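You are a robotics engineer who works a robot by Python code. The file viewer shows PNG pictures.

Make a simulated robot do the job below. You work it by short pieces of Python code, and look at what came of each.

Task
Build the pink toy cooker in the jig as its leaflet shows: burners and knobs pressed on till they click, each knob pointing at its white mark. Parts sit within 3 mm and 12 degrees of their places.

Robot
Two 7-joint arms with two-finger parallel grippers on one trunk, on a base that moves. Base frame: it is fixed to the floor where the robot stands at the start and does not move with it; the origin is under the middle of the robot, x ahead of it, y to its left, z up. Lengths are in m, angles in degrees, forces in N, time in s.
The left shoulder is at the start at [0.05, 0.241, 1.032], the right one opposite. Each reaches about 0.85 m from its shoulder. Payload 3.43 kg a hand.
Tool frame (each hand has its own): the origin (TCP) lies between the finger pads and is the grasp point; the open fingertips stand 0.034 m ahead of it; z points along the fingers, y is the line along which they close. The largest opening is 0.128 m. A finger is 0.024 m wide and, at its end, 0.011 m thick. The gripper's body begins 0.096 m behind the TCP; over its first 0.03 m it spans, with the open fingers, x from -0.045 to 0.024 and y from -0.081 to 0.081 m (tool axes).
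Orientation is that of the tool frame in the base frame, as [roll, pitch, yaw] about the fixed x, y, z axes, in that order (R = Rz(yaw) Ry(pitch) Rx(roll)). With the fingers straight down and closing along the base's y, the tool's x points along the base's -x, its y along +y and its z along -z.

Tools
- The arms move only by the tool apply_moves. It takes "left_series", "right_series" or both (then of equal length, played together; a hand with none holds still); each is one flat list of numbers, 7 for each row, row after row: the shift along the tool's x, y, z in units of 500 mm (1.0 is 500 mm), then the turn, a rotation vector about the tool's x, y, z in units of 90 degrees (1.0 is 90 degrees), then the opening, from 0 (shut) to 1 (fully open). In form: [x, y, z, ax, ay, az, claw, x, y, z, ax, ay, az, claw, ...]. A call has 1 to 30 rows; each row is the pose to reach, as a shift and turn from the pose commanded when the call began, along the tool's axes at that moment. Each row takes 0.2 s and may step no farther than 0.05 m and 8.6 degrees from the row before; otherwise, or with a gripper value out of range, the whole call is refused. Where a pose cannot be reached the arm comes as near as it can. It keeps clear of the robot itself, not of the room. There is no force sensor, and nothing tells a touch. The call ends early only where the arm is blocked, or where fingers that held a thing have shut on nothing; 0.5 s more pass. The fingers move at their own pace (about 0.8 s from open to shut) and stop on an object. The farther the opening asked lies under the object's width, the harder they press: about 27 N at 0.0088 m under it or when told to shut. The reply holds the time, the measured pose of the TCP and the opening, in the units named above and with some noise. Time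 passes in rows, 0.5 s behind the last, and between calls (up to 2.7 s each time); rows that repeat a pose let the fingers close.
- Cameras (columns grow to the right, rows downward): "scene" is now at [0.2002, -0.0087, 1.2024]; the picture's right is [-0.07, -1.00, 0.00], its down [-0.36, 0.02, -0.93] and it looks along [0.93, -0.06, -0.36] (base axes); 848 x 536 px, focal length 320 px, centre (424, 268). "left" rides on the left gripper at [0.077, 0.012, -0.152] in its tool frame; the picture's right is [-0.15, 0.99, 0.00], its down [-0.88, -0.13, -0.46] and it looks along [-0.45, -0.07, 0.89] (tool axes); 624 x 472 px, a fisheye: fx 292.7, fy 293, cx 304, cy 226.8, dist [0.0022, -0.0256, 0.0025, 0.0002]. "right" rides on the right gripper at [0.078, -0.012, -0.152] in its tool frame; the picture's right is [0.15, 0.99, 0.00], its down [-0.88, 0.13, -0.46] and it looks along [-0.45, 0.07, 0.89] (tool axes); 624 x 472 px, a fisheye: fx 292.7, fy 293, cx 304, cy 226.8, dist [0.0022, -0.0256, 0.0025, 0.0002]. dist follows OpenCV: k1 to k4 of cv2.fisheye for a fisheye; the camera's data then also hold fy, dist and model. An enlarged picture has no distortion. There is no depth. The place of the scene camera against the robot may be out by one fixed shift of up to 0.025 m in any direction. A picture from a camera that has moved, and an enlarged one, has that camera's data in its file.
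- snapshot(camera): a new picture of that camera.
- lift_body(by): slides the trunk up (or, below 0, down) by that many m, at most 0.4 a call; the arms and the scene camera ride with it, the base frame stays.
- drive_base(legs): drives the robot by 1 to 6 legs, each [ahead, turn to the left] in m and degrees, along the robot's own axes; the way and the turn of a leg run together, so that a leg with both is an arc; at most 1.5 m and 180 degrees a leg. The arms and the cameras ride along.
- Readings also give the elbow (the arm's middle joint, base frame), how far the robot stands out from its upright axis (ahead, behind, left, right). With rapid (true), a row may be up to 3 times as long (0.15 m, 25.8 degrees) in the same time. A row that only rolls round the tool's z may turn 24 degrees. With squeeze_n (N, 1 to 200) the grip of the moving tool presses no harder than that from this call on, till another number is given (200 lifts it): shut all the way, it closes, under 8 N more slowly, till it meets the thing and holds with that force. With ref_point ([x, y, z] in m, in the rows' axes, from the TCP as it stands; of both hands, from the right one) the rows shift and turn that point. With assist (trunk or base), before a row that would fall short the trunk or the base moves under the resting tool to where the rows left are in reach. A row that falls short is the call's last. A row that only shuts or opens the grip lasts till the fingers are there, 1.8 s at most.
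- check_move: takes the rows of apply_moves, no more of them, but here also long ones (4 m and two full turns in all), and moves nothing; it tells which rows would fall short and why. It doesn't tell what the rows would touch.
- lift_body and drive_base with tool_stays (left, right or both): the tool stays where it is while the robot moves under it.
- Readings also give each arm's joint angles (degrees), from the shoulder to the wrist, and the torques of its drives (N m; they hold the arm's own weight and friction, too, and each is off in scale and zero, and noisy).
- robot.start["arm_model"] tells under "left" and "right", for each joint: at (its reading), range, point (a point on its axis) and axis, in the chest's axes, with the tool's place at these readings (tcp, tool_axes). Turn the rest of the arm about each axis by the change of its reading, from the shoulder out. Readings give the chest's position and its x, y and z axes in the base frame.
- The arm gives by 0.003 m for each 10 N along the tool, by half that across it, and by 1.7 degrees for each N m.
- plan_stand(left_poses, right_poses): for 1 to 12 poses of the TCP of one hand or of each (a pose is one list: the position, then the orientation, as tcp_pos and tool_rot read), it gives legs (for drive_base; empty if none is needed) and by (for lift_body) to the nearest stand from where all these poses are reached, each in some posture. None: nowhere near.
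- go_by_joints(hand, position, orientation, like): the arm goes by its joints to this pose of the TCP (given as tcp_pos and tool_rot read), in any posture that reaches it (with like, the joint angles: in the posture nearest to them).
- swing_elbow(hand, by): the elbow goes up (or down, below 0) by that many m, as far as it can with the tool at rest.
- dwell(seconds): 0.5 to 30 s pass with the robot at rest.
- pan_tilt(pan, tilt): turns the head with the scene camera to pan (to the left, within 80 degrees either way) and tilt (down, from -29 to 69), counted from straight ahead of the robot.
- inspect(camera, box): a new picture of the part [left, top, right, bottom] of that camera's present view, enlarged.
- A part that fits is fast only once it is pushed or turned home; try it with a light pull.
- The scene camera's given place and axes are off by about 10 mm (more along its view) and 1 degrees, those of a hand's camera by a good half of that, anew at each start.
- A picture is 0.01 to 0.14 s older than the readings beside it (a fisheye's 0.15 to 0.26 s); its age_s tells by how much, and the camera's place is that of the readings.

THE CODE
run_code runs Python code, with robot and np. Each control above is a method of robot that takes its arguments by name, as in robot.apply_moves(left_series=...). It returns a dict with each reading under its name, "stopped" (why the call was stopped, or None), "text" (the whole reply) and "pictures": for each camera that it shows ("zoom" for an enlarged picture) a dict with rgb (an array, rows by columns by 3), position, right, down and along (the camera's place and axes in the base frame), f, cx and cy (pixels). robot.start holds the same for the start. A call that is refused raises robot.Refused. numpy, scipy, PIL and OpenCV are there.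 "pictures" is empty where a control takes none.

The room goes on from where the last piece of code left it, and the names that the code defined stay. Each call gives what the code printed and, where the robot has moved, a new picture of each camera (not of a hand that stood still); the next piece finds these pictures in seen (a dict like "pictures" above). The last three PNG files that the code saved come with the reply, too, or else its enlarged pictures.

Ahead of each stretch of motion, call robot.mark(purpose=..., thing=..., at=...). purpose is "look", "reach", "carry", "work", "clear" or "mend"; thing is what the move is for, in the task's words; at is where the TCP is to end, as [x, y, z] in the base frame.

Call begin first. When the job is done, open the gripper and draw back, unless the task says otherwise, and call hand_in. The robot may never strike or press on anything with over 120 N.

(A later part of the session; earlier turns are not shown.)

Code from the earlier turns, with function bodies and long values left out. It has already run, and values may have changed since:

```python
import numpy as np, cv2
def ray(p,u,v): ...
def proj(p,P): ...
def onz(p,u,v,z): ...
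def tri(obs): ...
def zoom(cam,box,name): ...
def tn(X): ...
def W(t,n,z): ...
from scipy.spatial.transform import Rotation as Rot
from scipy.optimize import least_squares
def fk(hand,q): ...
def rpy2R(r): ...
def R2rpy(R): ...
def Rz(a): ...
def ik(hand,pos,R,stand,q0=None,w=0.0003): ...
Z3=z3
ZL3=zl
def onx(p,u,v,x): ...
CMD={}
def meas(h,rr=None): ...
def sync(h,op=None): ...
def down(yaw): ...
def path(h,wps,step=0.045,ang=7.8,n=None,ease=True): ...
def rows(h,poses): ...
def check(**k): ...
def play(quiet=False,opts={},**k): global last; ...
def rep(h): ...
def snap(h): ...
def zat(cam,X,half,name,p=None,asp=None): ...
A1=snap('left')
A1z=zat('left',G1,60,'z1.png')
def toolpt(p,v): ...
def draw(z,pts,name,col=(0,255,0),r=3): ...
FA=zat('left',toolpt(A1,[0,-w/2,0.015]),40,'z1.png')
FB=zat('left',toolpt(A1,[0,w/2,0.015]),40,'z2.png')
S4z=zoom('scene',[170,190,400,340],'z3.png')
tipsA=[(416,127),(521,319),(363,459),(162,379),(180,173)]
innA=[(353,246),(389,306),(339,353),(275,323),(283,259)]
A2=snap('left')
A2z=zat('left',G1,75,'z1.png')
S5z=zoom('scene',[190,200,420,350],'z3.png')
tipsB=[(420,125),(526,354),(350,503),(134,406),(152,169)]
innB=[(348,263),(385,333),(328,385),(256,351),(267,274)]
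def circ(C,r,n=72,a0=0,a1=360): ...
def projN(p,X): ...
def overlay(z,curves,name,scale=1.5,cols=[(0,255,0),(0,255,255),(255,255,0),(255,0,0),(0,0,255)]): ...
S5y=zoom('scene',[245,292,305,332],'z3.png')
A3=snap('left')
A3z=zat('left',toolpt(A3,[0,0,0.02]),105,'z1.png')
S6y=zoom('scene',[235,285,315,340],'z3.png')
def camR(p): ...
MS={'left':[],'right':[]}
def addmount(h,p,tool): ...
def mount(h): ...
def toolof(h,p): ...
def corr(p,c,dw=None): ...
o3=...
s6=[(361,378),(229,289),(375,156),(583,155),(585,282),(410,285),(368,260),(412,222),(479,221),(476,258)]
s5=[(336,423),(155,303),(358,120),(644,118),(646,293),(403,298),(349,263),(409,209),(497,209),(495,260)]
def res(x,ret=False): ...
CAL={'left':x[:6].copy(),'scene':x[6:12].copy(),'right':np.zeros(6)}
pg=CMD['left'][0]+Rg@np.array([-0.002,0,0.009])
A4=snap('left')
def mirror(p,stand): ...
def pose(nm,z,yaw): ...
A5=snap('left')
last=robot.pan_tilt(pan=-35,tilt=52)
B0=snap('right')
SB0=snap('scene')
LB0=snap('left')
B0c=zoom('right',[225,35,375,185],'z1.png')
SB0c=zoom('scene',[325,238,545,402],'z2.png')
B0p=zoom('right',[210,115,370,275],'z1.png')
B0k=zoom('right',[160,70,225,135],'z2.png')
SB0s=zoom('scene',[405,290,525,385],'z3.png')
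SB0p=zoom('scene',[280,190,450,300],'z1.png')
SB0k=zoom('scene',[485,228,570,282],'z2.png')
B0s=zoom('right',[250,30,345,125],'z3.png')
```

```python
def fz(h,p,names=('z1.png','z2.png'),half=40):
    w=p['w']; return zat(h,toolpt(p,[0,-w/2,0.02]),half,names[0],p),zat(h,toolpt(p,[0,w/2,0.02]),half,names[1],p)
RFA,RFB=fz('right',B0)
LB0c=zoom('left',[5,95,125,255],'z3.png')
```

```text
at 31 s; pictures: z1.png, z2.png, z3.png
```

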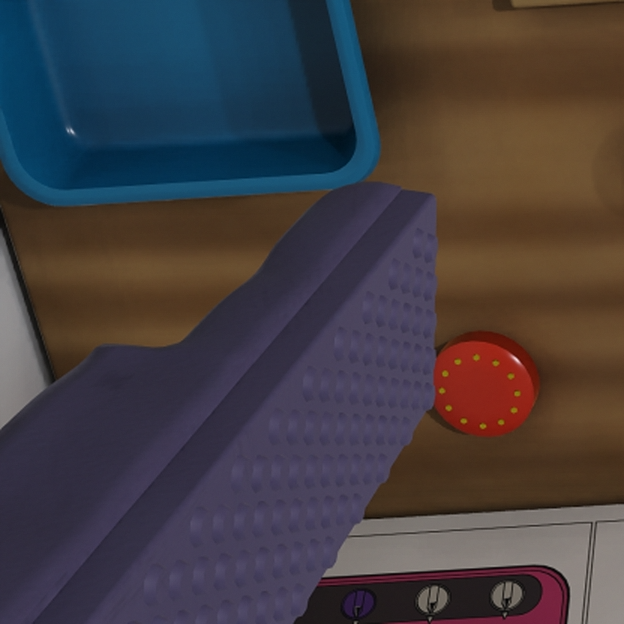

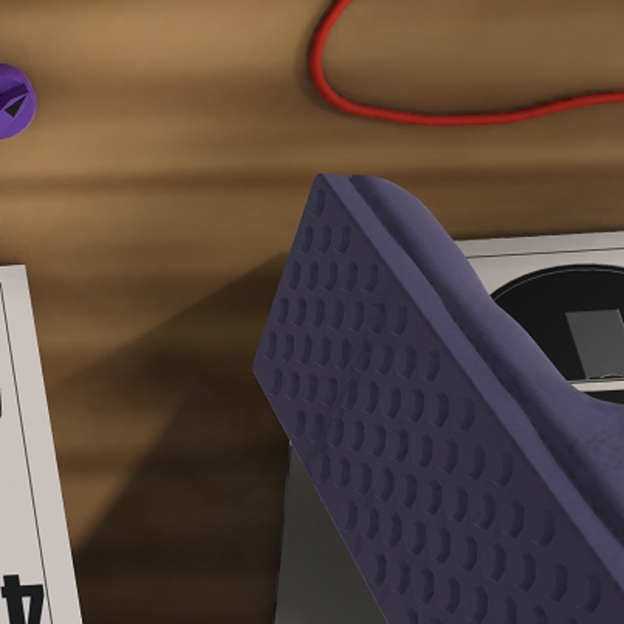

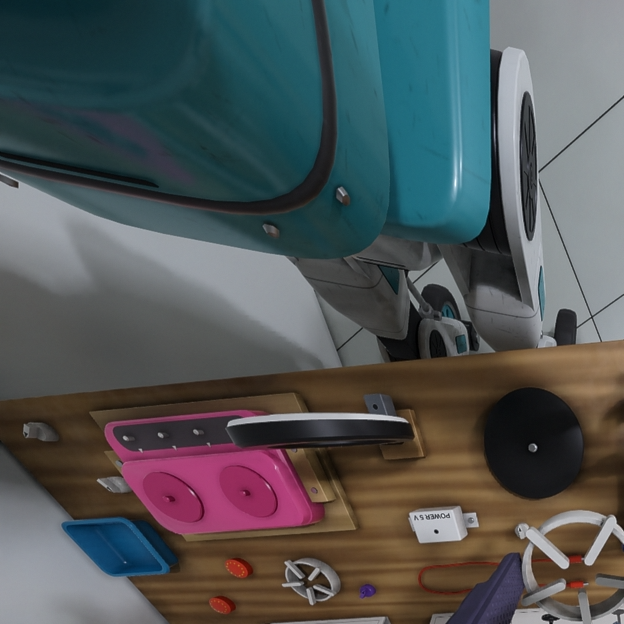

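```python
OBS=[]; FOBS=[]; SAMEZ=[]; ZPRI={}
def ob(cam,station,p,sig=1.0,**pts):
    p={k:v for k,v in p.items() if k!='rgb'}
    OBS.append((cam,station,p,sig,pts))
def fob(cam,station,p,hand,hstation,hp,w,sig,lst):
    FOBS.append((cam,station,{k:v for k,v in p.items() if k!='rgb'},hand,hstation,{k:v for k,v in hp.items() if k!='rgb'},w,sig,lst))
gn=['ga%d'%i for i in range(10)]
ob('left','A1',A1z,1.2,**dict(zip(gn,tipsA+innA))); ob('left','A2',A2z,1.2,**dict(zip(gn,tipsB+innB))); ob('left','A3',A3z,1.2,**dict(zip(gn,o3)))
ob('scene','SA3',S6y,1.5,**dict(zip(gn,s6))); ob('scene','SA2',S5y,1.5,**dict(zip(gn,s5)))
ob('left','A1',A1,0.8,lc=(229,121),plug=(137,95)); ob('left','A2',A2,0.8,lc=(196,58.5),plug=(92,37)); ob('left','A3',A3,0.8,lc=(180,50.5),plug=(68,33)); ob('left','L3',ZL3,1.5,lc=(357,270),plug=(302,369)); ob('scene','SA2',S5z,1.5,lc=(485,487),plug=(683,473))
SAMEZ.append(gn)
fob('left','A1',FA,'left','A1',A1,0.1,1.5,[(1,-1,(318,130)),(-1,-1,(383,352))]); fob('left','A1',FB,'left','A1',A1,0.1,1.5,[(1,1,(277,141)),(-1,1,(283,372))])
fob('scene','SA3',S6y,'left','A3',A3,0.1,3,[(1,1,(211,421)),(1,-1,(656,245))]); fob('scene','SA2',S5y,'left','A2',A2,0.1,3,[(1,1,(31,306)),(1,-1,(669,68))]); fob('scene','SA1',S4z,'left','A1',A1,0.1,2,[(1,1,(255,389)),(1,-1,(452,325))])
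ob('right','B0',B0c,0.8,pegL=(412,393),pegR=(207,407),s1=(441,229),s2=(346,236),s3=(252,243),s4=(158,250),jLf=(541,280),jLb=(537,388),jRf=(70,315),jRb=(88,420))
ob('scene','SB0',SB0c,0.8,pegL=(318,260),pegR=(477,113),jLf=(281,477),jLb=(194,391),jRf=(632,115),jRb=(549,61))
ob('scene','SB0',SB0s,1,s1=(246,421),s2=(372.5,284),s3=(488,159),s4=(593,46),pegL=(71,156),m1=(191,382),m2=(317,250),m3=(432,130),m4=(537,20))
ob('right','B0',B0s,1,s1=(513.5,354),s2=(376,364),s3=(239,374),s4=(103,384),m1=(513,410),m2=(379,421),m3=(245,431),m4=(113,441),pegL=(473,590),pegR=(174,611))
ob('right','B0',B0p,1,red1=(198,270),red2=(86,388),lf1=(556,435),lf2=(350,448))
ob('scene','SB0',SB0p,1.2,red1=(663,240),red2=(673,61),lf1=(31,380),lf2=(309,194))
ob('right','B0',B0k,1.5,k3t=(176,231),k3a=(214,158),k3b=(231,172),k2t=(466,521),k2a=(414,456),k2b=(430,446))
ob('scene','SB0',SB0k,1.5,k3t=(685,221),k3a=(721,309),k3b=(691,307),k2t=(153,189),k2a=(267,205),k2b=(263,226),jRf=(138,447))
ob('scene','S3',Z3,1.2,pegL=(361,248),pegR=(478,194),s1=(458,360),s4=(612,275),jLf=(340,381),jLb=(256,320),red1=(324,141),red2=(313,70))
ob('left','LB0',LB0c,1.2,pegL=(243,492),pegR=(166,499),s4=(125,438),s3=(161,435),s2=(197,432),jLb=(315,490),red1=(237,568),red2=(221,605))
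fob('right','B0',RFA,'right','B0',B0,0.1278,2,[(1,-1,(435,194)),(-1,-1,(433,408))]); fob('right','B0',RFB,'right','B0',B0,0.1278,1.5,[(1,1,(320,173)),(-1,1,(253,371))])
SAMEZ+=[['pegL','pegR'],['s1','s2','s3','s4'],['m1','m2','m3','m4'],['jLf','jLb','jRf','jRb'],['red1','red2'],['k3t','k3a','k3b','k2t','k2a','k2b'],['lf1','lf2']]
PT={}; DW={}; FP=np.array([0.0118,0.001,0.034])
def BA(verbose=True,show=None):
    global FP
    cams=['left','right','scene']
    sts=sorted({o[1] for o in OBS}|{o[1] for o in FOBS}|{o[4] for o in FOBS})
    cnt={}
    for o in OBS:
        for k in o[4]: cnt.setdefault(k,set()).add(o[1])
    names=[k for k in cnt if len(cnt[k])>1]
    for k in names:
        if k not in PT: PT[k]=tri([(corr(o[2],CAL[o[0]]),*o[4][k]) for o in OBS if k in o[4]])[0]
    ix={k:i for i,k in enumerate(names)}; si={k:i for i,k in enumerate(sts)}; ns=len(sts)
    tools=[toolof(f[3],f[5]) for f in FOBS]
    def un(x): return dict(zip(cams,x[:18].reshape(3,6))),x[18:21],x[21:21+6*ns].reshape(-1,6),x[21+6*ns:].reshape(-1,3)
    def res(x,ret=False):
        c,f,d,X=un(x); out=[]
        for cam,stn,p,sig,pts in OBS:
            ks=[k for k in pts if k in ix]
            out.append((projN(corr(p,c[cam],d[si[stn]]),X[[ix[k] for k in ks]])-np.array([pts[k] for k in ks])).ravel()/sig if ks else np.zeros(1))
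        for (cam,stn,p,hand,hst,hp,w,sig,lst),Tt in zip(FOBS,tools):
            dw=d[si[hst]]; Rd=Rot.from_rotvec(dw[:3]).as_matrix()
            Y=[hp['position']+dw[3:]+Rd@(Tt[0]-hp['position']+Tt[1]@np.array([a*f[0],b*(w/2+f[1]),f[2]])) for a,b,_ in lst]
            out.append((projN(corr(p,c[cam],d[si[stn]]),Y)-np.array([l[2] for l in lst])).ravel()/sig)
        if ret: return out
        for g in SAMEZ:
            z=X[[ix[k] for k in g if k in ix],2]
            if len(z): out.append((z-z.mean())/0.00015)
        out+=[c['left']/([0.007]*3+[0.004]*3),c['right']/([0.007]*3+[0.004]*3),c['scene']/([0.014]*3+[0.015]*3),(d/([0.0015]*3+[0.0005]*3)).ravel(),(f-[0.012,0.001,0.034])/[0.0004,0.001,0.0005]]
        return np.concatenate(out)
    x0=np.r_[np.concatenate([CAL[c] for c in cams]),FP,np.concatenate([DW.get(k,np.zeros(6)) for k in sts]),np.concatenate([PT[k] for k in names])]
    so=least_squares(res,x0,x_scale=0.001,loss='soft_l1',f_scale=2.0,max_nfev=25,ftol=1e-5); c,FP,d,X=un(so.x)
    sd=np.sqrt(np.diag(np.linalg.pinv(so.jac.T@so.jac))); cs_,_,_,Xs=un(sd)
    CAL.update(c); DW.update(dict(zip(sts,d))); PT.update(dict(zip(names,X)))
    if verbose:
        print('cost',round(so.cost,1),'n',len(so.fun),' '.join('%s:%.1f'%(o[1],np.sqrt(np.mean(r_**2))) for o,r_ in zip(OBS+FOBS,res(so.x,True))))
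        for k in cams: print(k,(c[k]*1000).round(1),(cs_[k]*1000).round(1))
        print('f',FP)
        for k in sts: print(' ',k,(DW[k]*1000).round(1))
    for k in names:
        if (show is None and not k.startswith(('ga','_'))) or (show and k in show): print(k,tn(PT[k]),(Xs[ix[k]]*1000).round(1))
BA()
```

```text
cost 67.8 n 413 A1:0.5 A2:1.0 A3:0.7 SA3:0.9 SA2:1.2 A1:0.2 A2:0.3 A3:0.4 L3:0.4 SA2:0.4 B0:0.5 SB0:0.3 SB0:0.3 B0:0.3 B0:0.3 SB0:0.4 B0:0.8 SB0:0.5 S3:0.3 LB0:0.5 A1:0.2 A1:1.3 SA3:0.6 SA2:0.9 SA1:0.3 B0:1.2 B0:0.6
left [ 5.8 -4.9 -2.1  1.3 -0.5  5.8] [2.7 2.2 1.3 0.5 0.6 0.9]
right [-1.2  0.2 -0.7 -3.2 -4.1 -7.8] [3.2 3.3 1.6 0.8 0.7 0.9]
scene [-9.1 12.9 -1.9 -4.1 10.4 12. ] [2.5 1.6 1.7 1.3 1.9 1.3]
f [0.0118 0.0011 0.0339]
  A1 [-0.8  1.  -0.  -0.4 -0.3  0.1]
  A2 [ 0.7  0.2  0.4  0.3  0.3 -0.4]
  A3 [ 0.3 -0.7 -0.3  0.3  0.1  0.4]
  B0 [ 0.4 -0.1 -0.2 -0.   0.1 -0. ]
  L3 [-0.3  0.6  0.2 -0.1 -0.  -0.1]
  LB0 [-0.1  0.2 -0.8 -0.1 -0.1 -0. ]
  S3 [ 0.1  0.8 -0.9 -0.1 -0.1 -0.1]
  SA1 [-0.7  0.4 -0.5 -0.  -0.1 -0.1]
  SA2 [-0.  -0.   0.4 -0.   0.  -0.1]
  SA3 [ 0.3 -0.1  0.1  0.   0.1  0. ]
  SB0 [ 0.2 -1.1  0.7  0.3  0.   0.2]
lc [0.7127 0.7468 0.8057] [0.6 0.6 1.3]
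plug [0.8229 0.6996 0.8055] [0.8 0.9 1.3]
pegL [1.2953 0.494  0.8597] [1.3 0.9 1.9]
pegR [1.409  0.4937 0.8597] [1.4 1.1 1.9]
s1 [1.2773 0.4163 0.8445] [1.2 0.9 2. ]
s2 [1.3271 0.4161 0.8444] [1.2 1.  2. ]
s3 [1.377  0.416  0.8445] [1.3 1.1 2. ]
s4 [1.4268 0.4157 0.8444] [1.3 1.2 2. ]
jLf [1.2213 0.4441 0.8308] [1.2 0.9 2. ]
jLb [1.2215 0.4999 0.8308] [1.3 0.9 2. ]
jRf [1.483  0.4438 0.8308] [1.5 1.3 2. ]
jRb [1.4828 0.4994 0.8308] [1.6 1.3 2. ]
m1 [1.2773 0.4345 0.8385] [1.2 1.  2.1]
m2 [1.3271 0.4346 0.8385] [1.3 1.  2.1]
m3 [1.377  0.4345 0.8385] [1.3 1.1 2.1]
m4 [1.4268 0.4344 0.8385] [1.4 1.2 2.1]
red1 [1.4537 0.6215 0.8095] [2.1 1.3 2.5]
red2 [1.5358 0.6936 0.8095] [2.6 1.4 2.5]
lf1 [1.2383 0.7468 0.8104] [2.2 1.3 2.6]
lf2 [1.3717 0.7472 0.8104] [2.5 1.2 2.6]
k3t [1.6096 0.4007 0.8187] [1.7 1.9 2.3]
k3a [1.5942 0.3847 0.8187] [1.6 1.9 2.3]
k3b [1.5906 0.3888 0.8187] [1.6 1.9 2.3]
k2t [1.5466 0.4807 0.8186] [1.8 1.6 2.3]
k2a [1.558  0.4621 0.8187] [1.7 1.6 2.3]
k2b [1.5528 0.4598 0.8187] [1.7 1.6 2.3]
at 31 s; pictures: none, as the robot has not moved
```

```python
b=last['robot x, y, heading']; st=(b[0],b[1],b[2],1.192)
def at(k,z): return np.array([PT[k][0],PT[k][1],z])
def pz(p,yaw): return [float(v) for v in p]+[180,0,yaw-360]
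print(robot.plan_stand(left_poses=[pz(at('pegL',0.89),212),pz(at('s1',0.88),212)],right_poses=[pz(at('red2',0.837),190),pz(at('red1',0.837),190),pz(at('s2',0.88),212),pz(at('pegL',0.89),190)])['text'])
pl=path('right',[(W(1.44,0.60,1.03),down(195),0.08),(at('red2',0.90)+W(-0.003,-0.012,0),down(190),0.056)])
print(len(pl),check(right=pl+[(at('red2',0.837),down(190),0.056)]))
print(check(left=[(W(1.05,0.55,1.09),down(212),0.069),(W(1.2,0.52,1.05),down(212),0.069),(at('pegL',0.95),down(212),0.069),(at('pegL',0.885),down(212),0.069)]))
```

```text
legs: [[0.0, -90.0], [0.15, 0.0], [0.0, 105.0]]
by: -0.1
11 every row is in reach
left hand would fall short: row 3, 4 (row 3: the arm would meet the other arm; short by 0.106 m and 0.0 degrees; another posture of the arm reaches the last pose; with assist the robot looks for a place from which the rows are in reach)
at 31 s; pictures: scene
```

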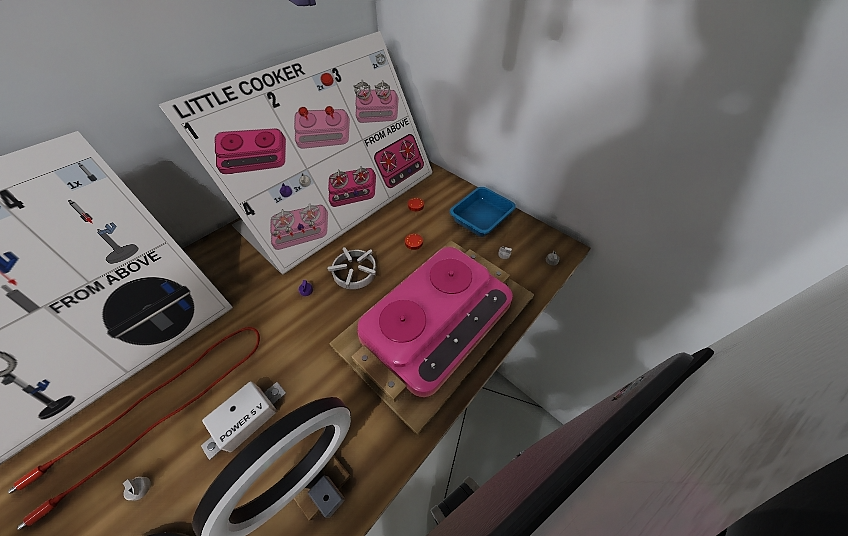

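```python
def fl(p): return [float(v) for v in p]
robot.mark(purpose="reach",thing="red burner",at=fl(at('red2',0.837)))
play(right=pl)
def station(h):
    p=snap(h); addmount(h,p,p['tool']); return p
def szat(X,half,name):
    p=corr(snap('scene'),CAL['scene']); return zat('scene',X,half,name,p)
B1=station('right')
B1r=zat('right',PT['red2'],45,'z1.png',corr(B1,CAL['right']))
B1w=zoom('right',[330,0,624,240],'z2.png')
SB1=szat(at('red2',0.835),45,'z3.png')
```

```text
right t=33.8 tn [1.532  0.6787 0.8994] rot [179.9, -0.2, -169.8] err mm [-0.8 -2.9 -0.6] w 0.0562 q [96.0, 38.0, -115.3, 57.2, -73.7, 74.8, -154.6] elb [1.53  0.39  1.206] chest [0.7124, -0.8033, 1.1919]
at 34 s; pictures: scene, right, z1.png, z2.png, z3.png
```

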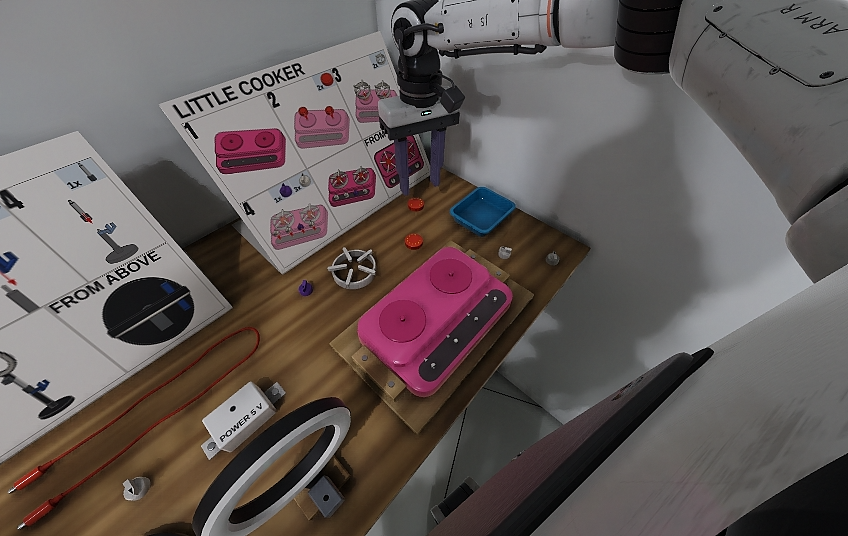

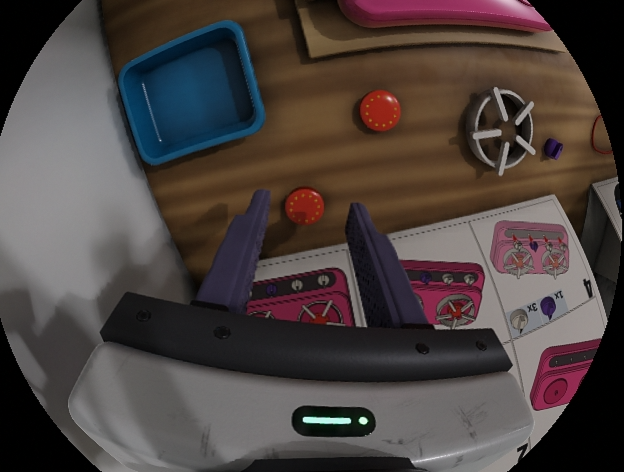

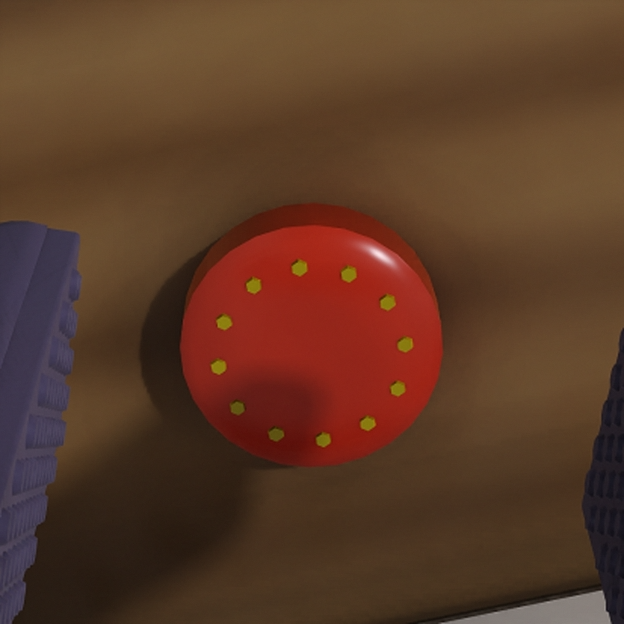

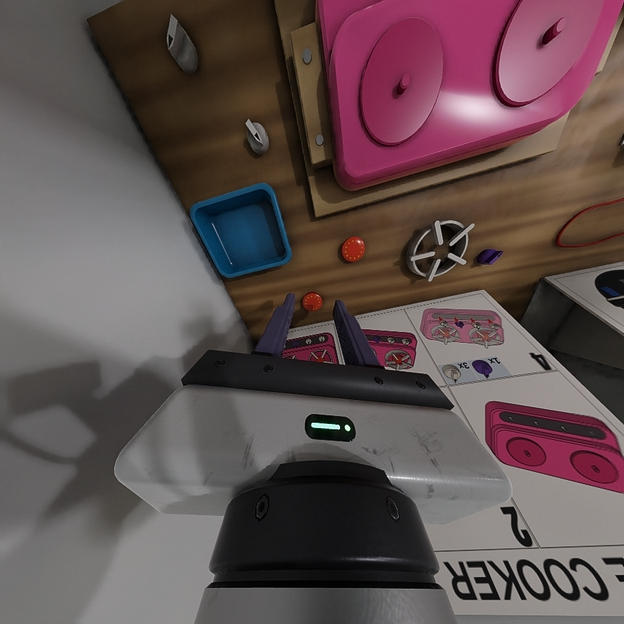

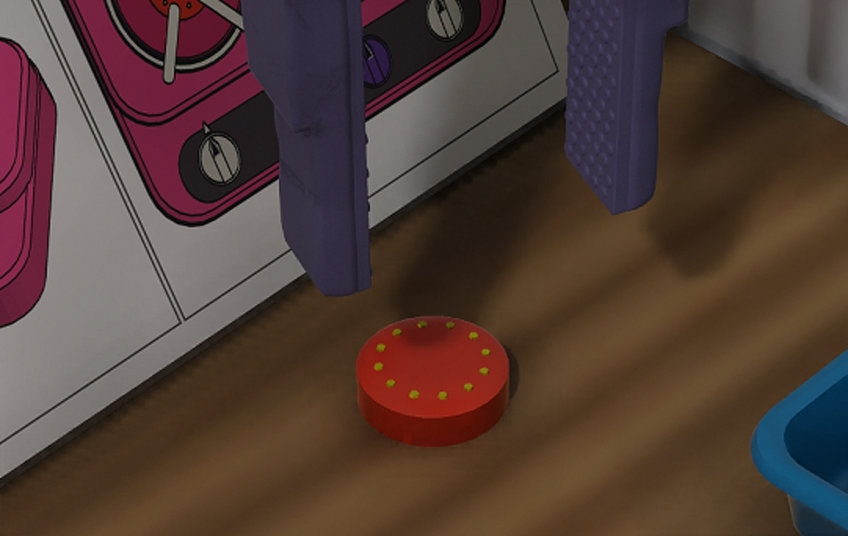

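```python
def dots(z,near=None,rad=None):
    im=z['rgb'].astype(float); R_,G_,B_=im[...,0],im[...,1],im[...,2]
    red=((R_>2.2*G_)&(R_>2.6*B_)&(R_>45)).astype(np.uint8)
    k=max(3,int(z['f']*0.004/np.linalg.norm(near-z['position'])))
    redc=cv2.morphologyEx(red,cv2.MORPH_CLOSE,cv2.getStructuringElement(cv2.MORPH_ELLIPSE,(k|1,k|1)))
    m=((G_>0.55*R_)&(B_<0.55*G_)&(redc>0)).astype(np.uint8)
    n,lab,stt,cen=cv2.connectedComponentsWithStats(m)
    uv=proj(z,near); rr=z['f']*(rad or 0.028)/np.linalg.norm(near-z['position'])
    keep=[i for i in range(1,n) if np.linalg.norm(cen[i]-uv)<rr]
    if not keep: return np.zeros((0,2))
    med=np.median(sorted([stt[i,4] for i in keep])[-8:])
    return np.array([cen[i] for i in keep if 0.5*med<stt[i,4]<1.8*med])
def cfit(pp):
    A_=np.c_[2*pp[:,:2],np.ones(len(pp))]; so=np.linalg.lstsq(A_,(pp[:,:2]**2).sum(1),rcond=None)[0]
    r_=np.sqrt(so[2]+so[0]**2+so[1]**2); return np.array([so[0],so[1],pp[:,2].mean()]),r_,np.std(np.linalg.norm(pp[:,:2]-so[:2],axis=1))
def burner(z,cam,near,dw=None):
    zc=corr(z,CAL[cam],dw); d=dots(zc,near); pp=np.array([onz(zc,*uv,near[2]) for uv in d]); C,r_,e=cfit(pp)
    a=np.arctan2(pp[:,1]-C[1],pp[:,0]-C[0]); ph=np.degrees(np.angle(np.exp(12j*a).sum()))/12%30
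    print(cam,'burner',len(d),tn(C),'r %.5f e %.5f phase %.1f'%(r_,e,ph))
    return tuple(proj(zc,C)),C,r_,ph
ob('right','B1',B1r,1,red2=burner(B1r,'right',PT['red2'])[0])
ob('scene','SB1',SB1,1,red2=burner(SB1,'scene',PT['red2'])[0])
B1q=zat('right',PT['red1'],45,'z1.png',corr(B1,CAL['right']))
ob('right','B1',B1q,1,red1=burner(B1q,'right',PT['red1'])[0])
ob('right','B1',B1w,0.8,pegR=(405,76),jRf=(307,54),jRb=(319,140))
fob('scene','SB1',SB1,'right','B1',B1,B1['w'],2,[(1,1,(370,288)),(1,-1,(614,214)),(-1,-1,(565,152))])
fob('right','B1',B1r,'right','B1',B1,B1['w'],1.5,[(1,-1,(79,232)),(-1,1,(583,507))])
BA(show=['red1','red2','pegL','pegR','lf1'])
burner(B1r,'right',PT['red2'],DW['B1'])
zc=corr(SB1,CAL['scene'],DW['SB1']); C=PT['red2']
cvs=[circ(C-[0,0,0.0005],0.018),circ(C-[0,0,0.0105],0.018)]
overlay(zc,cvs,'z2.png'); overlay(corr(B1r,CAL['right'],DW['B1']),cvs,'z1.png')
B1g=zoom('right',[455,75,575,200],'z3.png')
```

```text
right burner 12 [1.5375 0.6986 0.8095] r 0.01283 e 0.00001 phase 26.0
scene burner 12 [1.5363 0.6933 0.8095] r 0.01277 e 0.00004 phase 26.1
right burner 11 [1.4538 0.6251 0.8095] r 0.01280 e 0.00001 phase 2.0
cost 87.5 n 447 A1:0.5 A2:1.0 A3:0.7 SA3:0.9 SA2:1.2 A1:0.2 A2:0.3 A3:0.5 L3:0.3 SA2:0.4 B0:0.5 SB0:0.4 SB0:0.3 B0:0.3 B0:0.7 SB0:0.5 B0:0.8 SB0:0.5 S3:0.4 LB0:0.5 B1:0.9 SB1:1.1 B1:0.3 B1:1.2 A1:0.5 A1:1.5 SA3:0.6 SA2:0.7 SA1:0.3 B0:1.3 B0:0.5 SB1:0.7 B1:1.0
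left [ 4.4 -3.9 -3.2  1.1 -0.8  6.5] [2.5 1.8 1.2 0.4 0.5 0.7]
right [-4.  -3.  -2.7 -3.  -4.3 -7.2] [2.6 2.5 1.4 0.6 0.6 0.7]
scene [-7.2 11.3 -2.3 -3.8 10.8 13.4] [2.3 1.6 1.5 1.2 1.7 1. ]
f [0.0117 0.0009 0.0338]
  A1 [-0.9  0.9 -0.  -0.4 -0.3  0.2]
  A2 [ 0.7  0.   0.5  0.3  0.3 -0.3]
  A3 [ 0.3 -0.9 -0.2  0.3  0.1  0.6]
  B0 [ 1.6 -0.9  0.8  0.   0.3  0.2]
  B1 [-1.8  1.6 -0.8 -0.4 -0.2 -0.6]
  L3 [ 0.2  0.3  0.3 -0.   0.   0. ]
  LB0 [-0.3 -0.8 -0.1  0.1 -0.   0.1]
  S3 [-0.1  1.1 -1.2 -0.3 -0.1 -0.1]
  SA1 [-1.1  0.8 -0.6 -0.  -0.2 -0.2]
  SA2 [-0.4  0.9  0.2 -0.1  0.  -0.2]
  SA3 [-0.2  0.7  0.  -0.   0.  -0.1]
  SB0 [ 0.4 -2.8  0.7  0.5  0.1  0.2]
  SB1 [ 0.5 -1.9  0.2  0.1 -0.   0.1]
pegL [1.2965 0.4962 0.8589] [0.7 0.6 1. ]
pegR [1.4104 0.496  0.859 ] [0.7 0.6 1. ]
red1 [1.455  0.6246 0.8087] [0.7 0.6 1. ]
red2 [1.5385 0.6979 0.8086] [0.8 0.6 1. ]
lf1 [1.2393 0.7496 0.8102] [1.4 0.9 1.8]
right burner 12 [1.5385 0.698  0.8086] r 0.01282 e 0.00001 phase 26.0
at 34 s; pictures: z2.png, z1.png, z3.png
```

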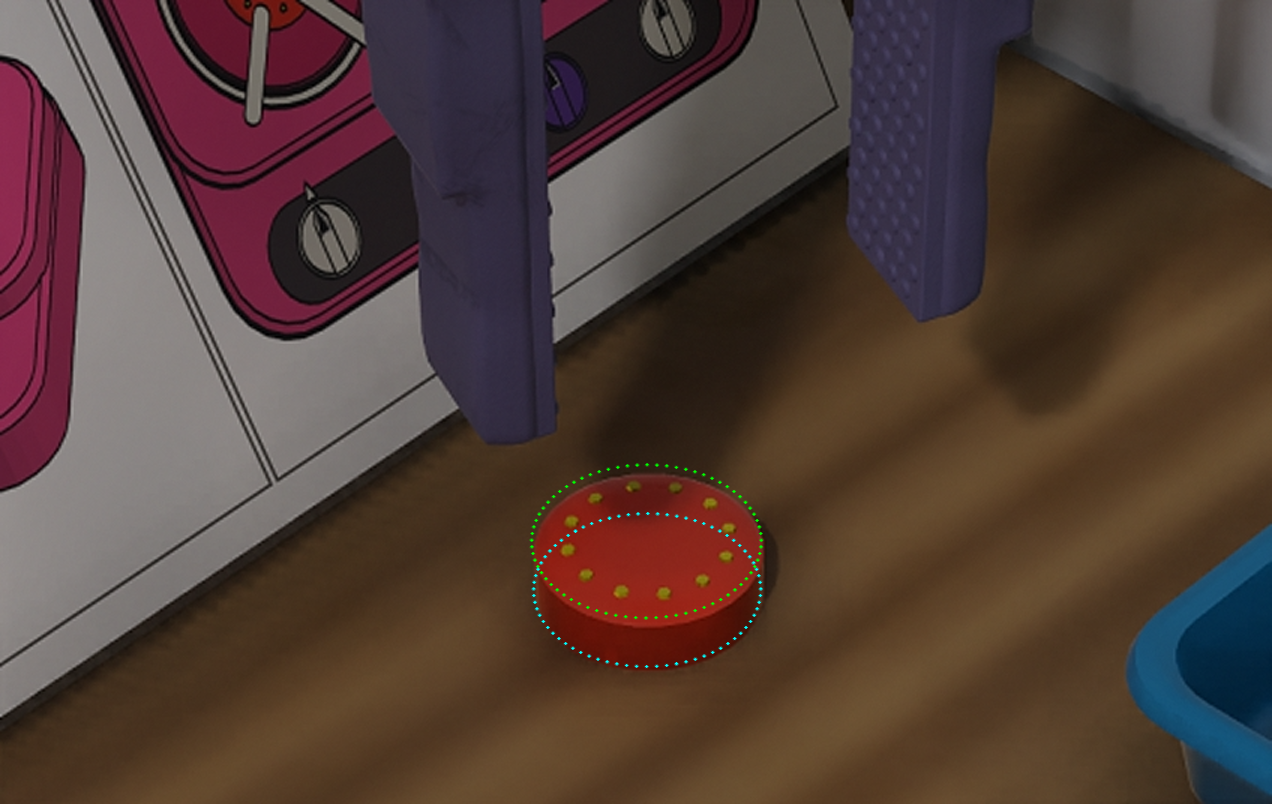

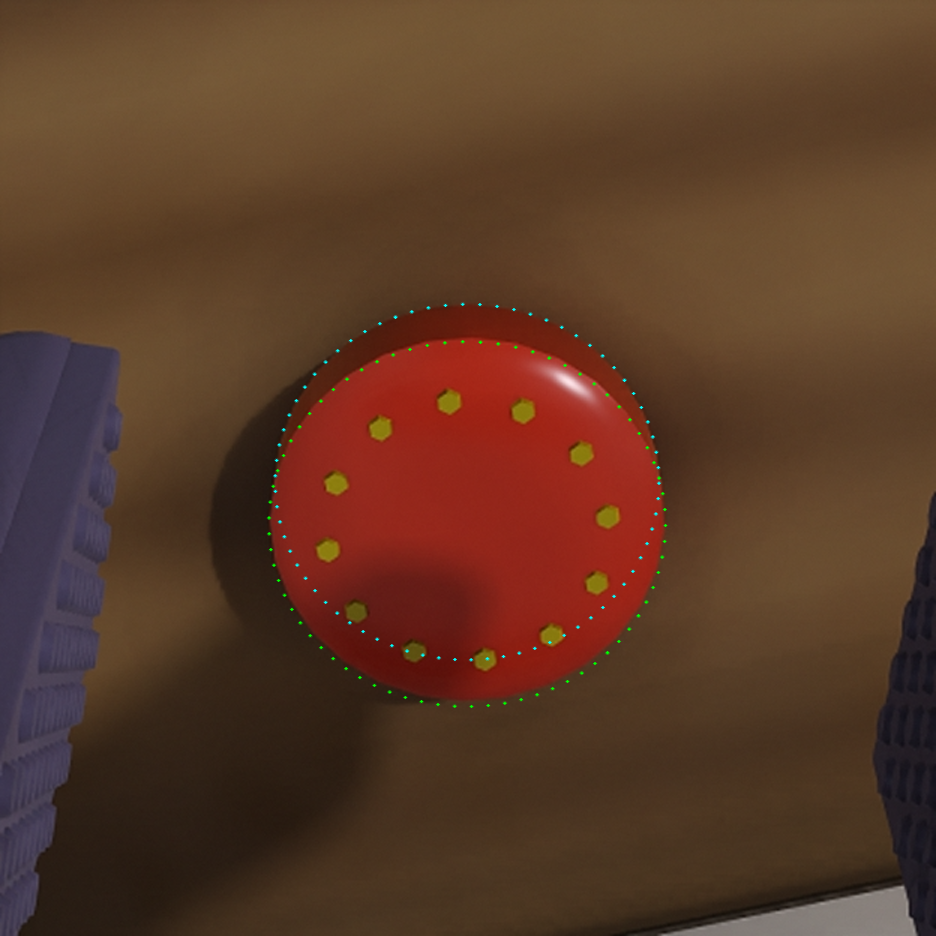

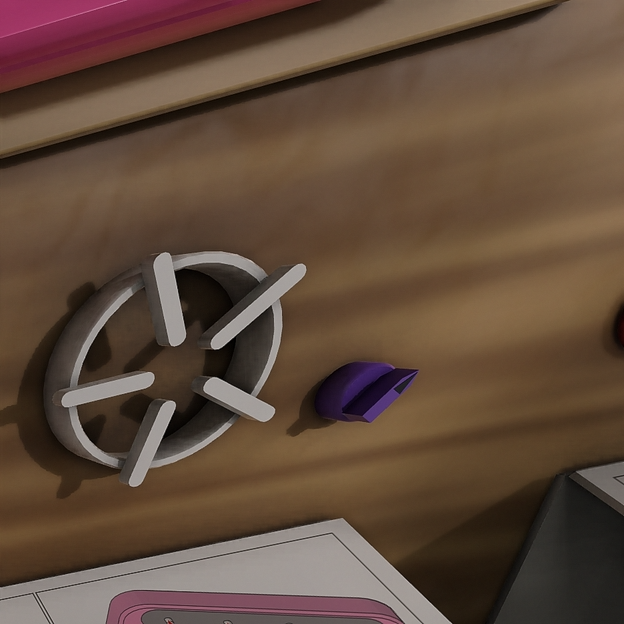

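```python
print(SB0['position'],SB0['along'],SB1['position'],SB1['along'])
for p,cm in ((A1,W(0.635,0.795,0.97)),(A2,W(0.629,0.855,0.89)),(A3,W(0.632,0.855,0.849)),(A4,pg),(A5,W(0.84,0.39,1.10))):
    t_,R_=toolof('left',p); print((tn(t_-cm)*1000).round(1),(tn(p['tool'][0]-cm)*1000).round(1),R2rpy(R_).round(2),R2rpy(p['tool'][1]).round(2))
t_,R_=toolof('right',B1); print((tn(t_-CMD['right'][0])*1000).round(1),R2rpy(R_))
for h in MS: print(np.array([m[0] for m in MS[h]]))
import inspect as _i
for i,o in enumerate(OBS):
    if o[0]=='scene' and not o[1].startswith('SB'): OBS[i]=('sceneA',)+o[1:]
for i,o in enumerate(FOBS):
    if o[0]=='scene' and not o[1].startswith('SB'): FOBS[i]=('sceneA',)+o[1:]
CAL['sceneA']=CAL['scene'].copy()
def BA(verbose=True,show=None,sp=(0.0015,0.0005)):
    global FP
    cams=['left','right','scene','sceneA']
    sts=sorted({o[1] for o in OBS}|{o[1] for o in FOBS}|{o[4] for o in FOBS})
    cnt={}
    for o in OBS:
        for k in o[4]: cnt.setdefault(k,set()).add(o[1] if o[0]!='scene' else 'scene')
    names=[k for k in cnt if len(cnt[k])>1]
    for k in names:
        if k not in PT: PT[k]=tri([(corr(o[2],CAL[o[0]]),*o[4][k]) for o in OBS if k in o[4]])[0]
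    ix={k:i for i,k in enumerate(names)}; si={k:i for i,k in enumerate(sts)}; ns=len(sts)
    tools=[toolof(f[3],f[5]) for f in FOBS]
    Ro=[camR(o[2]) for o in OBS]; Rf=[camR(o[2]) for o in FOBS]
    KS=[[k for k in o[4] if k in ix] for o in OBS]; IX=[[ix[k] for k in ks] for ks in KS]; UV=[np.array([o[4][k] for k in ks],float) for o,ks in zip(OBS,KS)]
    def un(x): return dict(zip(cams,x[:24].reshape(4,6))),x[24:27],x[27:27+6*ns].reshape(-1,6),x[27+6*ns:].reshape(-1,3)
    def res(x,ret=False):
        c,f,d,X=un(x); out=[]
        Rc={k:Rot.from_rotvec(c[k][:3]).as_matrix() for k in cams}; Rd=Rot.from_rotvec(d[:,:3]).as_matrix()
        def pj(cam,j,p,R,Y):
            q=(Y-(p['position']+R@c[cam][3:]+d[j,3:]))@(Rd[j]@R@Rc[cam])
            if p.get('model')=='fisheye':
                r_=np.hypot(q[:,0],q[:,1]); th=np.arctan2(r_,q[:,2]); k=p['dist']; th=th*(1+k[0]*th**2+k[1]*th**4+k[2]*th**6+k[3]*th**8)
                return np.c_[p['cx']+p['f']*th*q[:,0]/r_,p['cy']+p['fy']*th*q[:,1]/r_]
            return q[:,:2]/q[:,2:]*p['f']+[p['cx'],p['cy']]
        for (cam,stn,p,sig,pts),R,I,U in zip(OBS,Ro,IX,UV):
            out.append((pj(cam,si[stn],p,R,X[I])-U).ravel()/sig if I else np.zeros(1))
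        for (cam,stn,p,hand,hst,hp,w,sig,lst),Tt,R in zip(FOBS,tools,Rf):
            j=si[hst]
            Y=np.array([hp['position']+d[j,3:]+Rd[j]@(Tt[0]-hp['position']+Tt[1]@np.array([a*f[0],b*(w/2+f[1]),f[2]])) for a,b,_ in lst])
            out.append((pj(cam,si[stn],p,R,Y)-np.array([l[2] for l in lst])).ravel()/sig)
        if ret: return out
        for g in SAMEZ:
            z=X[[ix[k] for k in g if k in ix],2]
            if len(z): out.append((z-z.mean())/0.00015)
        out+=[c['left']/([0.007]*3+[0.004,0.004,0.007]),c['right']/([0.007]*3+[0.004,0.004,0.007]),c['scene']/([0.014]*3+[0.015]*3),(c['sceneA']-c['scene'])/([0.006]*3+[0.015]*3),(d/([sp[0]]*3+[sp[1]]*3)).ravel(),(f-[0.012,0.001,0.034])/[0.0004,0.001,0.0005]]
        return np.concatenate(out)
    x0=np.r_[np.concatenate([CAL[c] for c in cams]),FP,np.concatenate([DW.get(k,np.zeros(6)) for k in sts]),np.concatenate([PT[k] for k in names])]
    so=least_squares(res,x0,x_scale=0.001,loss='soft_l1',f_scale=2.0,max_nfev=20,ftol=1e-5); c,FP,d,X=un(so.x)
    sd=np.sqrt(np.diag(np.linalg.pinv(so.jac.T@so.jac))); cs_,_,_,Xs=un(sd)
    CAL.update(c); DW.update(dict(zip(sts,d))); PT.update(dict(zip(names,X)))
    print('cost',round(so.cost,1),'n',len(so.fun),' '.join('%s:%.1f'%(o[1],np.sqrt(np.mean(r_**2))) for o,r_ in zip(OBS+FOBS,res(so.x,True))))
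    for k in cams: print(k,(c[k]*1000).round(1),(cs_[k]*1000).round(1))
    print('f',FP)
    if verbose:
        for k in sts: print(' ',k,(DW[k]*1000).round(1))
    for k in names:
        if (show is None and not k.startswith(('ga','_'))) or (show and k in show): print(k,tn(PT[k]),(Xs[ix[k]]*1000).round(1))
hn=['gb%d'%i for i in range(10)]
ob('right','B1',B1g,1.2,lf1=(332,533),lf2=(37,593),kpt=(420,368),**dict(zip(hn,[(163,262),(298,271),(265,413),(133,480),(70,400),(176,337),(219,342),(213,385),(168,407),(146,380)])))
ob('right','B0',B0p,1.0,kpt=(567,337),**dict(zip(hn,[(386,250),(470,268),(473,347),(396,376),(343,318),(405,294),(433,299),(434,326),(408,336),(390,316)])))
ob('scene','SB0',SB0p,1.2,kpt=(121,484),**dict(zip(hn,[(467,398),(339,454),(249,380),(323,287),(452,297),(398,373),(358,390),(330,367),(353,335),(395,338)])))
SAMEZ.append(hn); SAMEZ[-3].append('kpt'); print(SAMEZ)
BA()
```

```text
[ 0.8746 -0.8058  1.2977] [ 0.5926 -0.1624 -0.7889] [ 0.8746 -0.8058  1.2977] [ 0.5926 -0.1624 -0.789 ]
[ 0.2  1.5 -1.2] [ 0.2  1.2 -1.5] [ 179.87   -0.11 -142.05] [-180.    0. -142.]
[-0.5 -1.2 -1. ] [ 0.2 -2.4 -1.4] [-179.84   -0.14 -139.8 ] [-179.9   -0.1 -139.8]
[ 0.8  0.4 -2.4] [ 0.8  0.4 -2.3] [-179.87   -0.04 -139.87] [-179.9    0.  -139.8]
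[ 1.2 -0.5 -2.4] [ 2.  -0.2 -1.4] [-179.9    -0.1  -139.75] [-180.    -0.1 -139.8]
[ 1.4 -1.9 -0.3] [ 0.  -0.9  0.7] [-179.99    0.18  137.88] [-179.9    0.2  137.9]
[-2.2 -3.2 -1.1] [ 179.7437   -0.2182 -169.7859]
[[ 0.0774  0.0129 -0.1534]
 [ 0.0761  0.0116 -0.1532]
 [ 0.0754  0.0127 -0.1532]
 [ 0.0766  0.0121 -0.1527]
 [ 0.0783  0.0121 -0.1533]
 [ 0.0769  0.0129 -0.1518]
 [ 0.0757  0.0104 -0.1518]
 [ 0.0777  0.0106 -0.1528]]
[[ 0.0781 -0.0118 -0.1536]
 [ 0.0775 -0.0123 -0.1533]
 [ 0.0792 -0.0109 -0.1516]
 [ 0.0792 -0.0108 -0.1521]]
[['ga0', 'ga1', 'ga2', 'ga3', 'ga4', 'ga5', 'ga6', 'ga7', 'ga8', 'ga9'], ['pegL', 'pegR'], ['s1', 's2', 's3', 's4'], ['m1', 'm2', 'm3', 'm4'], ['jLf', 'jLb', 'jRf', 'jRb'], ['red1', 'red2'], ['k3t', 'k3a', 'k3b', 'k2t', 'k2a', 'k2b', 'kpt'], ['lf1', 'lf2'], ['gb0', 'gb1', 'gb2', 'gb3', 'gb4', 'gb5', 'gb6', 'gb7', 'gb8', 'gb9']]
cost 97.4 n 534 A1:0.5 A2:0.9 A3:0.7 SA3:0.9 SA2:1.2 A1:0.3 A2:0.3 A3:0.4 L3:0.4 SA2:0.4 B0:0.5 SB0:0.4 SB0:0.3 B0:0.2 B0:0.8 SB0:0.4 B0:0.8 SB0:0.5 S3:0.4 LB0:0.5 B1:1.0 SB1:1.2 B1:0.3 B1:1.3 B1:0.7 B0:0.7 SB0:0.7 A1:0.5 A1:1.5 SA3:0.6 SA2:0.7 SA1:0.2 B0:1.2 B0:0.5 SB1:0.8 B1:1.0
left [ 2.3 -3.3 -3.3  1.  -1.3  6.5] [2.6 1.8 1.2 0.4 0.6 0.7]
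right [-7.   0.3 -1.9 -3.7 -5.  -7.2] [2.5 2.  1.3 0.4 0.6 0.7]
scene [-3.3  7.7 -1.3 -3.2 11.  13.9] [2.7 1.9 2.  1.1 1.6 1.1]
sceneA [-3.2 10.9 -1.5 -3.  15.2 13.6] [3.  2.3 1.8 2.1 2.3 1.6]
f [0.0118 0.0009 0.0339]
  A1 [-1.3  1.2 -0.1 -0.5 -0.5  0. ]
  A2 [ 0.5  0.1  0.5  0.2  0.2 -0.4]
  A3 [ 0.3 -0.9 -0.2  0.3  0.1  0.5]
  B0 [ 0.2 -1.2  0.8  0.  -0.   0. ]
  B1 [ 0.2  0.8 -1.4 -0.   0.1 -0.2]
  L3 [ 0.3  0.4  0.4 -0.1  0.1  0. ]
  LB0 [-0.2 -0.9  0.   0.1  0.   0.1]
  S3 [-0.4 -0.2 -0.  -0.1 -0.1  0.1]
  SA1 [-0.4 -0.  -0.6  0.  -0.1 -0. ]
  SA2 [ 0.3  0.2  0.4 -0.   0.1 -0.1]
  SA3 [0.5 0.  0.1 0.  0.1 0. ]
  SB0 [-0.3 -0.3  0.6  0.1  0.1  0.1]
  SB1 [ 0.4  0.3 -0.6 -0.1 -0.1 -0.1]
lc [0.7129 0.7473 0.8047] [0.6 0.6 1.3]
plug [0.823  0.7004 0.8044] [0.7 0.9 1.3]
pegL [1.2964 0.4969 0.8586] [0.7 0.6 1. ]
pegR [1.4103 0.4968 0.8587] [0.7 0.6 1. ]
s1 [1.2787 0.4193 0.8427] [0.7 0.7 1.1]
s2 [1.3286 0.4192 0.8427] [0.7 0.6 1.1]
s3 [1.3786 0.4192 0.8427] [0.7 0.6 1.1]
s4 [1.4285 0.4191 0.8427] [0.7 0.7 1.1]
jLf [1.2226 0.4471 0.8291] [0.7 0.7 1. ]
jLb [1.2227 0.503  0.8291] [0.7 0.7 1. ]
jRf [1.4847 0.4474 0.8292] [0.7 0.7 1. ]
jRb [1.4847 0.5034 0.8291] [0.7 0.7 1. ]
m1 [1.2786 0.4376 0.8369] [0.7 0.7 1.1]
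m2 [1.3285 0.4377 0.8369] [0.7 0.6 1.1]
m3 [1.3786 0.4377 0.8368] [0.7 0.6 1.1]
m4 [1.4285 0.4378 0.8369] [0.7 0.7 1.1]
red1 [1.4546 0.6256 0.8091] [0.6 0.6 0.9]
red2 [1.5381 0.6989 0.8091] [0.8 0.6 0.9]
lf1 [1.2391 0.751  0.8099] [0.9 0.8 1.1]
lf2 [1.3724 0.7514 0.81  ] [0.9 0.7 1.1]
k3t [1.6114 0.4046 0.8174] [0.9 0.9 1.1]
k3a [1.5959 0.3885 0.8174] [0.8 0.9 1.1]
k3b [1.5924 0.3927 0.8174] [0.9 0.9 1.1]
k2t [1.5484 0.4846 0.8174] [0.8 0.8 1.1]
k2a [1.5598 0.466  0.8174] [0.8 0.8 1.1]
k2b [1.5546 0.4637 0.8174] [0.8 0.8 1.1]
kpt [1.2335 0.6795 0.8174] [0.8 0.8 1.1]
gb0 [1.3411 0.6166 0.8205] [0.7 0.6 1. ]
gb1 [1.2928 0.631  0.8205] [0.8 0.7 1. ]
gb2 [1.2921 0.6819 0.8205] [0.8 0.7 1. ]
gb3 [1.3402 0.6983 0.8204] [0.8 0.7 1. ]
gb4 [1.37   0.6577 0.8205] [0.8 0.7 1. ]
gb5 [1.3318 0.6442 0.8205] [0.7 0.7 1. ]
gb6 [1.316  0.6491 0.8205] [0.8 0.7 1. ]
gb7 [1.3156 0.6653 0.8205] [0.8 0.7 1. ]
gb8 [1.3314 0.6705 0.8205] [0.8 0.7 1. ]
gb9 [1.3414 0.6576 0.8205] [0.7 0.7 1. ]
at 34 s; pictures: none, as the robot has not moved
```

```python
MF={h:mount(h) for h in MS}
def mount(h): return MF[h]
def station(h):
    p=snap(h); p['ctool']=toolof(h,p)
    print('  cam-tool',tn(p['ctool'][0]),'err',(tn(p['ctool'][0]-CMD[h][0])*1000).round(1),R2rpy(p['ctool'][1]).round(2)); return p
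tg=at('red2',0.8362)+W(0.0012,0.0018,0); Rr=down(190)
pl=path('right',[(tg+[0,0,0.025],Rr),(tg,Rr)],step=0.022)
pl+=[(tg,Rr,0.026),(tg,Rr,0.026)]
print(check(right=pl))
play(right=pl)
B2=station('right')
B2r=zat('right',PT['red2'],50,'z1.png',corr(B2,CAL['right']))
SB2=szat(at('red2',0.82),45,'z3.png')
burner(B2r,'right',PT['red2']);burner(SB2,'scene',PT['red2']);
```

```text
every row is in reach
right t=35.8 tn [1.5389 0.6976 0.8375] rot [179.9, -0.1, -169.9] err mm [-0.4 -3.   1.3] w 0.0346 q [86.4, 30.7, -113.5, 41.8, -72.5, 71.1, -161.7] elb [1.502 0.413 1.167] chest [0.7124, -0.8033, 1.1919]
  cam-tool [1.5388 0.6999 0.8357] err [-0.5 -0.8 -0.5] [ 179.79   -0.06 -170.02]
right burner 12 [1.5385 0.6989 0.8091] r 0.01275 e 0.00004 phase 25.7
scene burner 9 [1.5387 0.6991 0.8091] r 0.01291 e 0.00002 phase 25.8
at 36 s; pictures: scene, right, z1.png, z3.png
```

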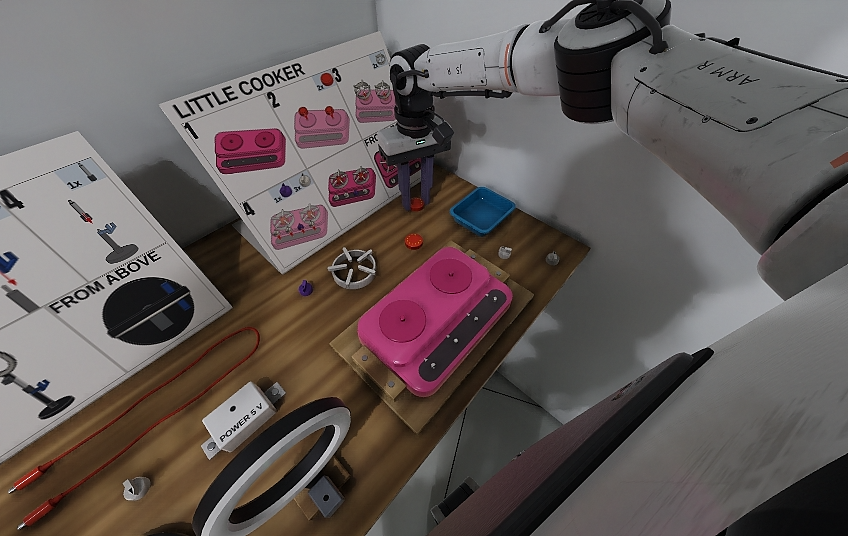

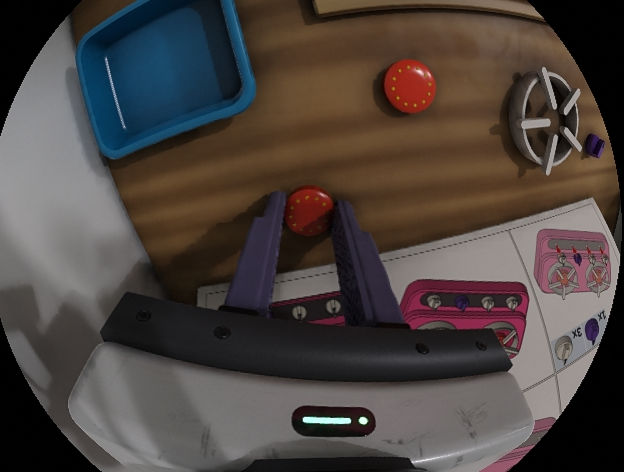

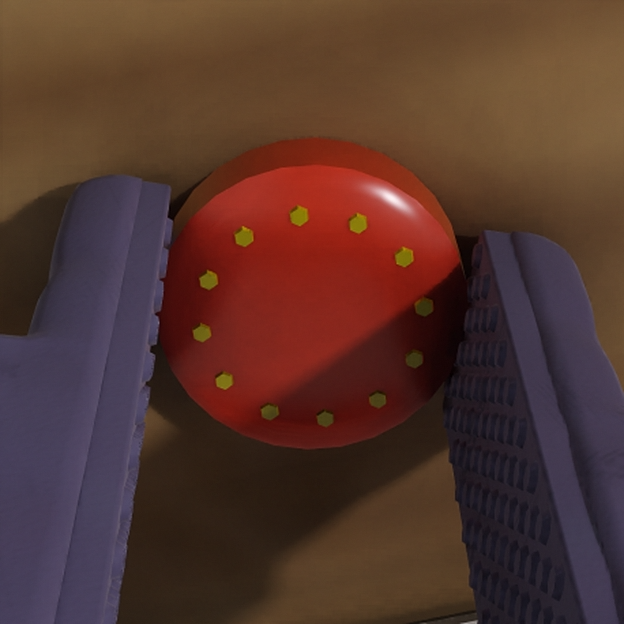

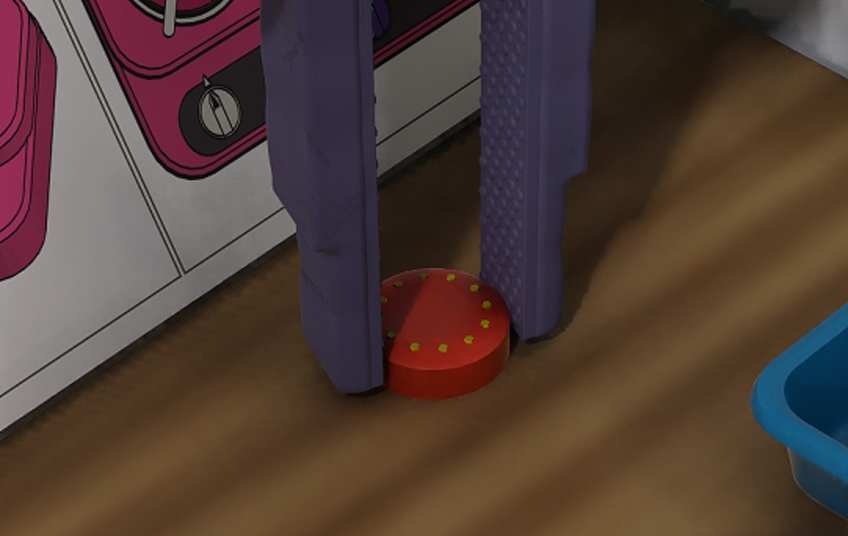

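```python
uvb,Cb,_,_=burner(B2r,'right',PT['red2'])
inh=B2['ctool'][1].T@(Cb-B2['ctool'][0]); print('in hand',inh)
B2q=zat('right',PT['red1'],45,'z1.png',corr(B2,CAL['right'])); ob('right','B2',B2q,1,red1=burner(B2q,'right',PT['red1'])[0])
fob('right','B2',B2r,'right','B2',B2,B2['w'],2,[(1,-1,(170,184)),(1,1,(485,229))])
Rp=down(196.2)
robot.mark(purpose="carry",thing="red burner, to the right peg",at=fl(at('pegR',0.889)))
hv=at('pegR',0.908)-Rp@np.array([inh[0],inh[1],0])
pl=path('right',[(CMD['right'][0]+W(-0.004,-0.008,0.045),Rr),(W(1.48,0.60,0.93),down(193)),(hv+W(0.003,0.005,0.017),Rp),(hv,Rp)],step=0.04)
print(len(pl),check(right=pl))
play(right=pl)
B3=station('right')
def ctp(p,v): return p['ctool'][0]+p['ctool'][1]@np.array(v,float)
B3r=zat('right',ctp(B3,inh),75,'z1.png',corr(B3,CAL['right']))
SB3=szat(at('pegR',0.865),45,'z3.png')
burner(B3r,'right',ctp(B3,inh));burner(SB3,'scene',ctp(B3,inh)); print(tn(ctp(B3,inh)))
```

```text
right burner 12 [1.5385 0.6989 0.8091] r 0.01275 e 0.00004 phase 25.7
in hand [ 0.001  -0.0002  0.0266]
right burner 11 [1.4548 0.6261 0.8091] r 0.01270 e 0.00011 phase 1.9
9 every row is in reach
right t=38.1 tn [1.4111 0.4957 0.9093] rot [-179.9, -0.2, -163.9] err mm [ 0.7 -2.2  1.3] w 0.0346 q [108.8, 60.9, -121.7, 119.9, -89.5, 72.6, -120.1] elb [1.594 0.277 1.237] chest [0.7124, -0.8024, 1.1913]
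  cam-tool [1.4109 0.4978 0.9076] err [ 0.5 -0.  -0.4] [ 180.     -0.15 -163.8 ]
right burner 10 [1.4109 0.4966 0.881 ] r 0.01274 e 0.00003 phase 1.9
scene burner 8 [1.4098 0.4955 0.881 ] r 0.01290 e 0.00003 phase 2.0
[1.4108 0.4967 0.881 ]
at 38 s; pictures: scene, right, z1.png, z3.png
```

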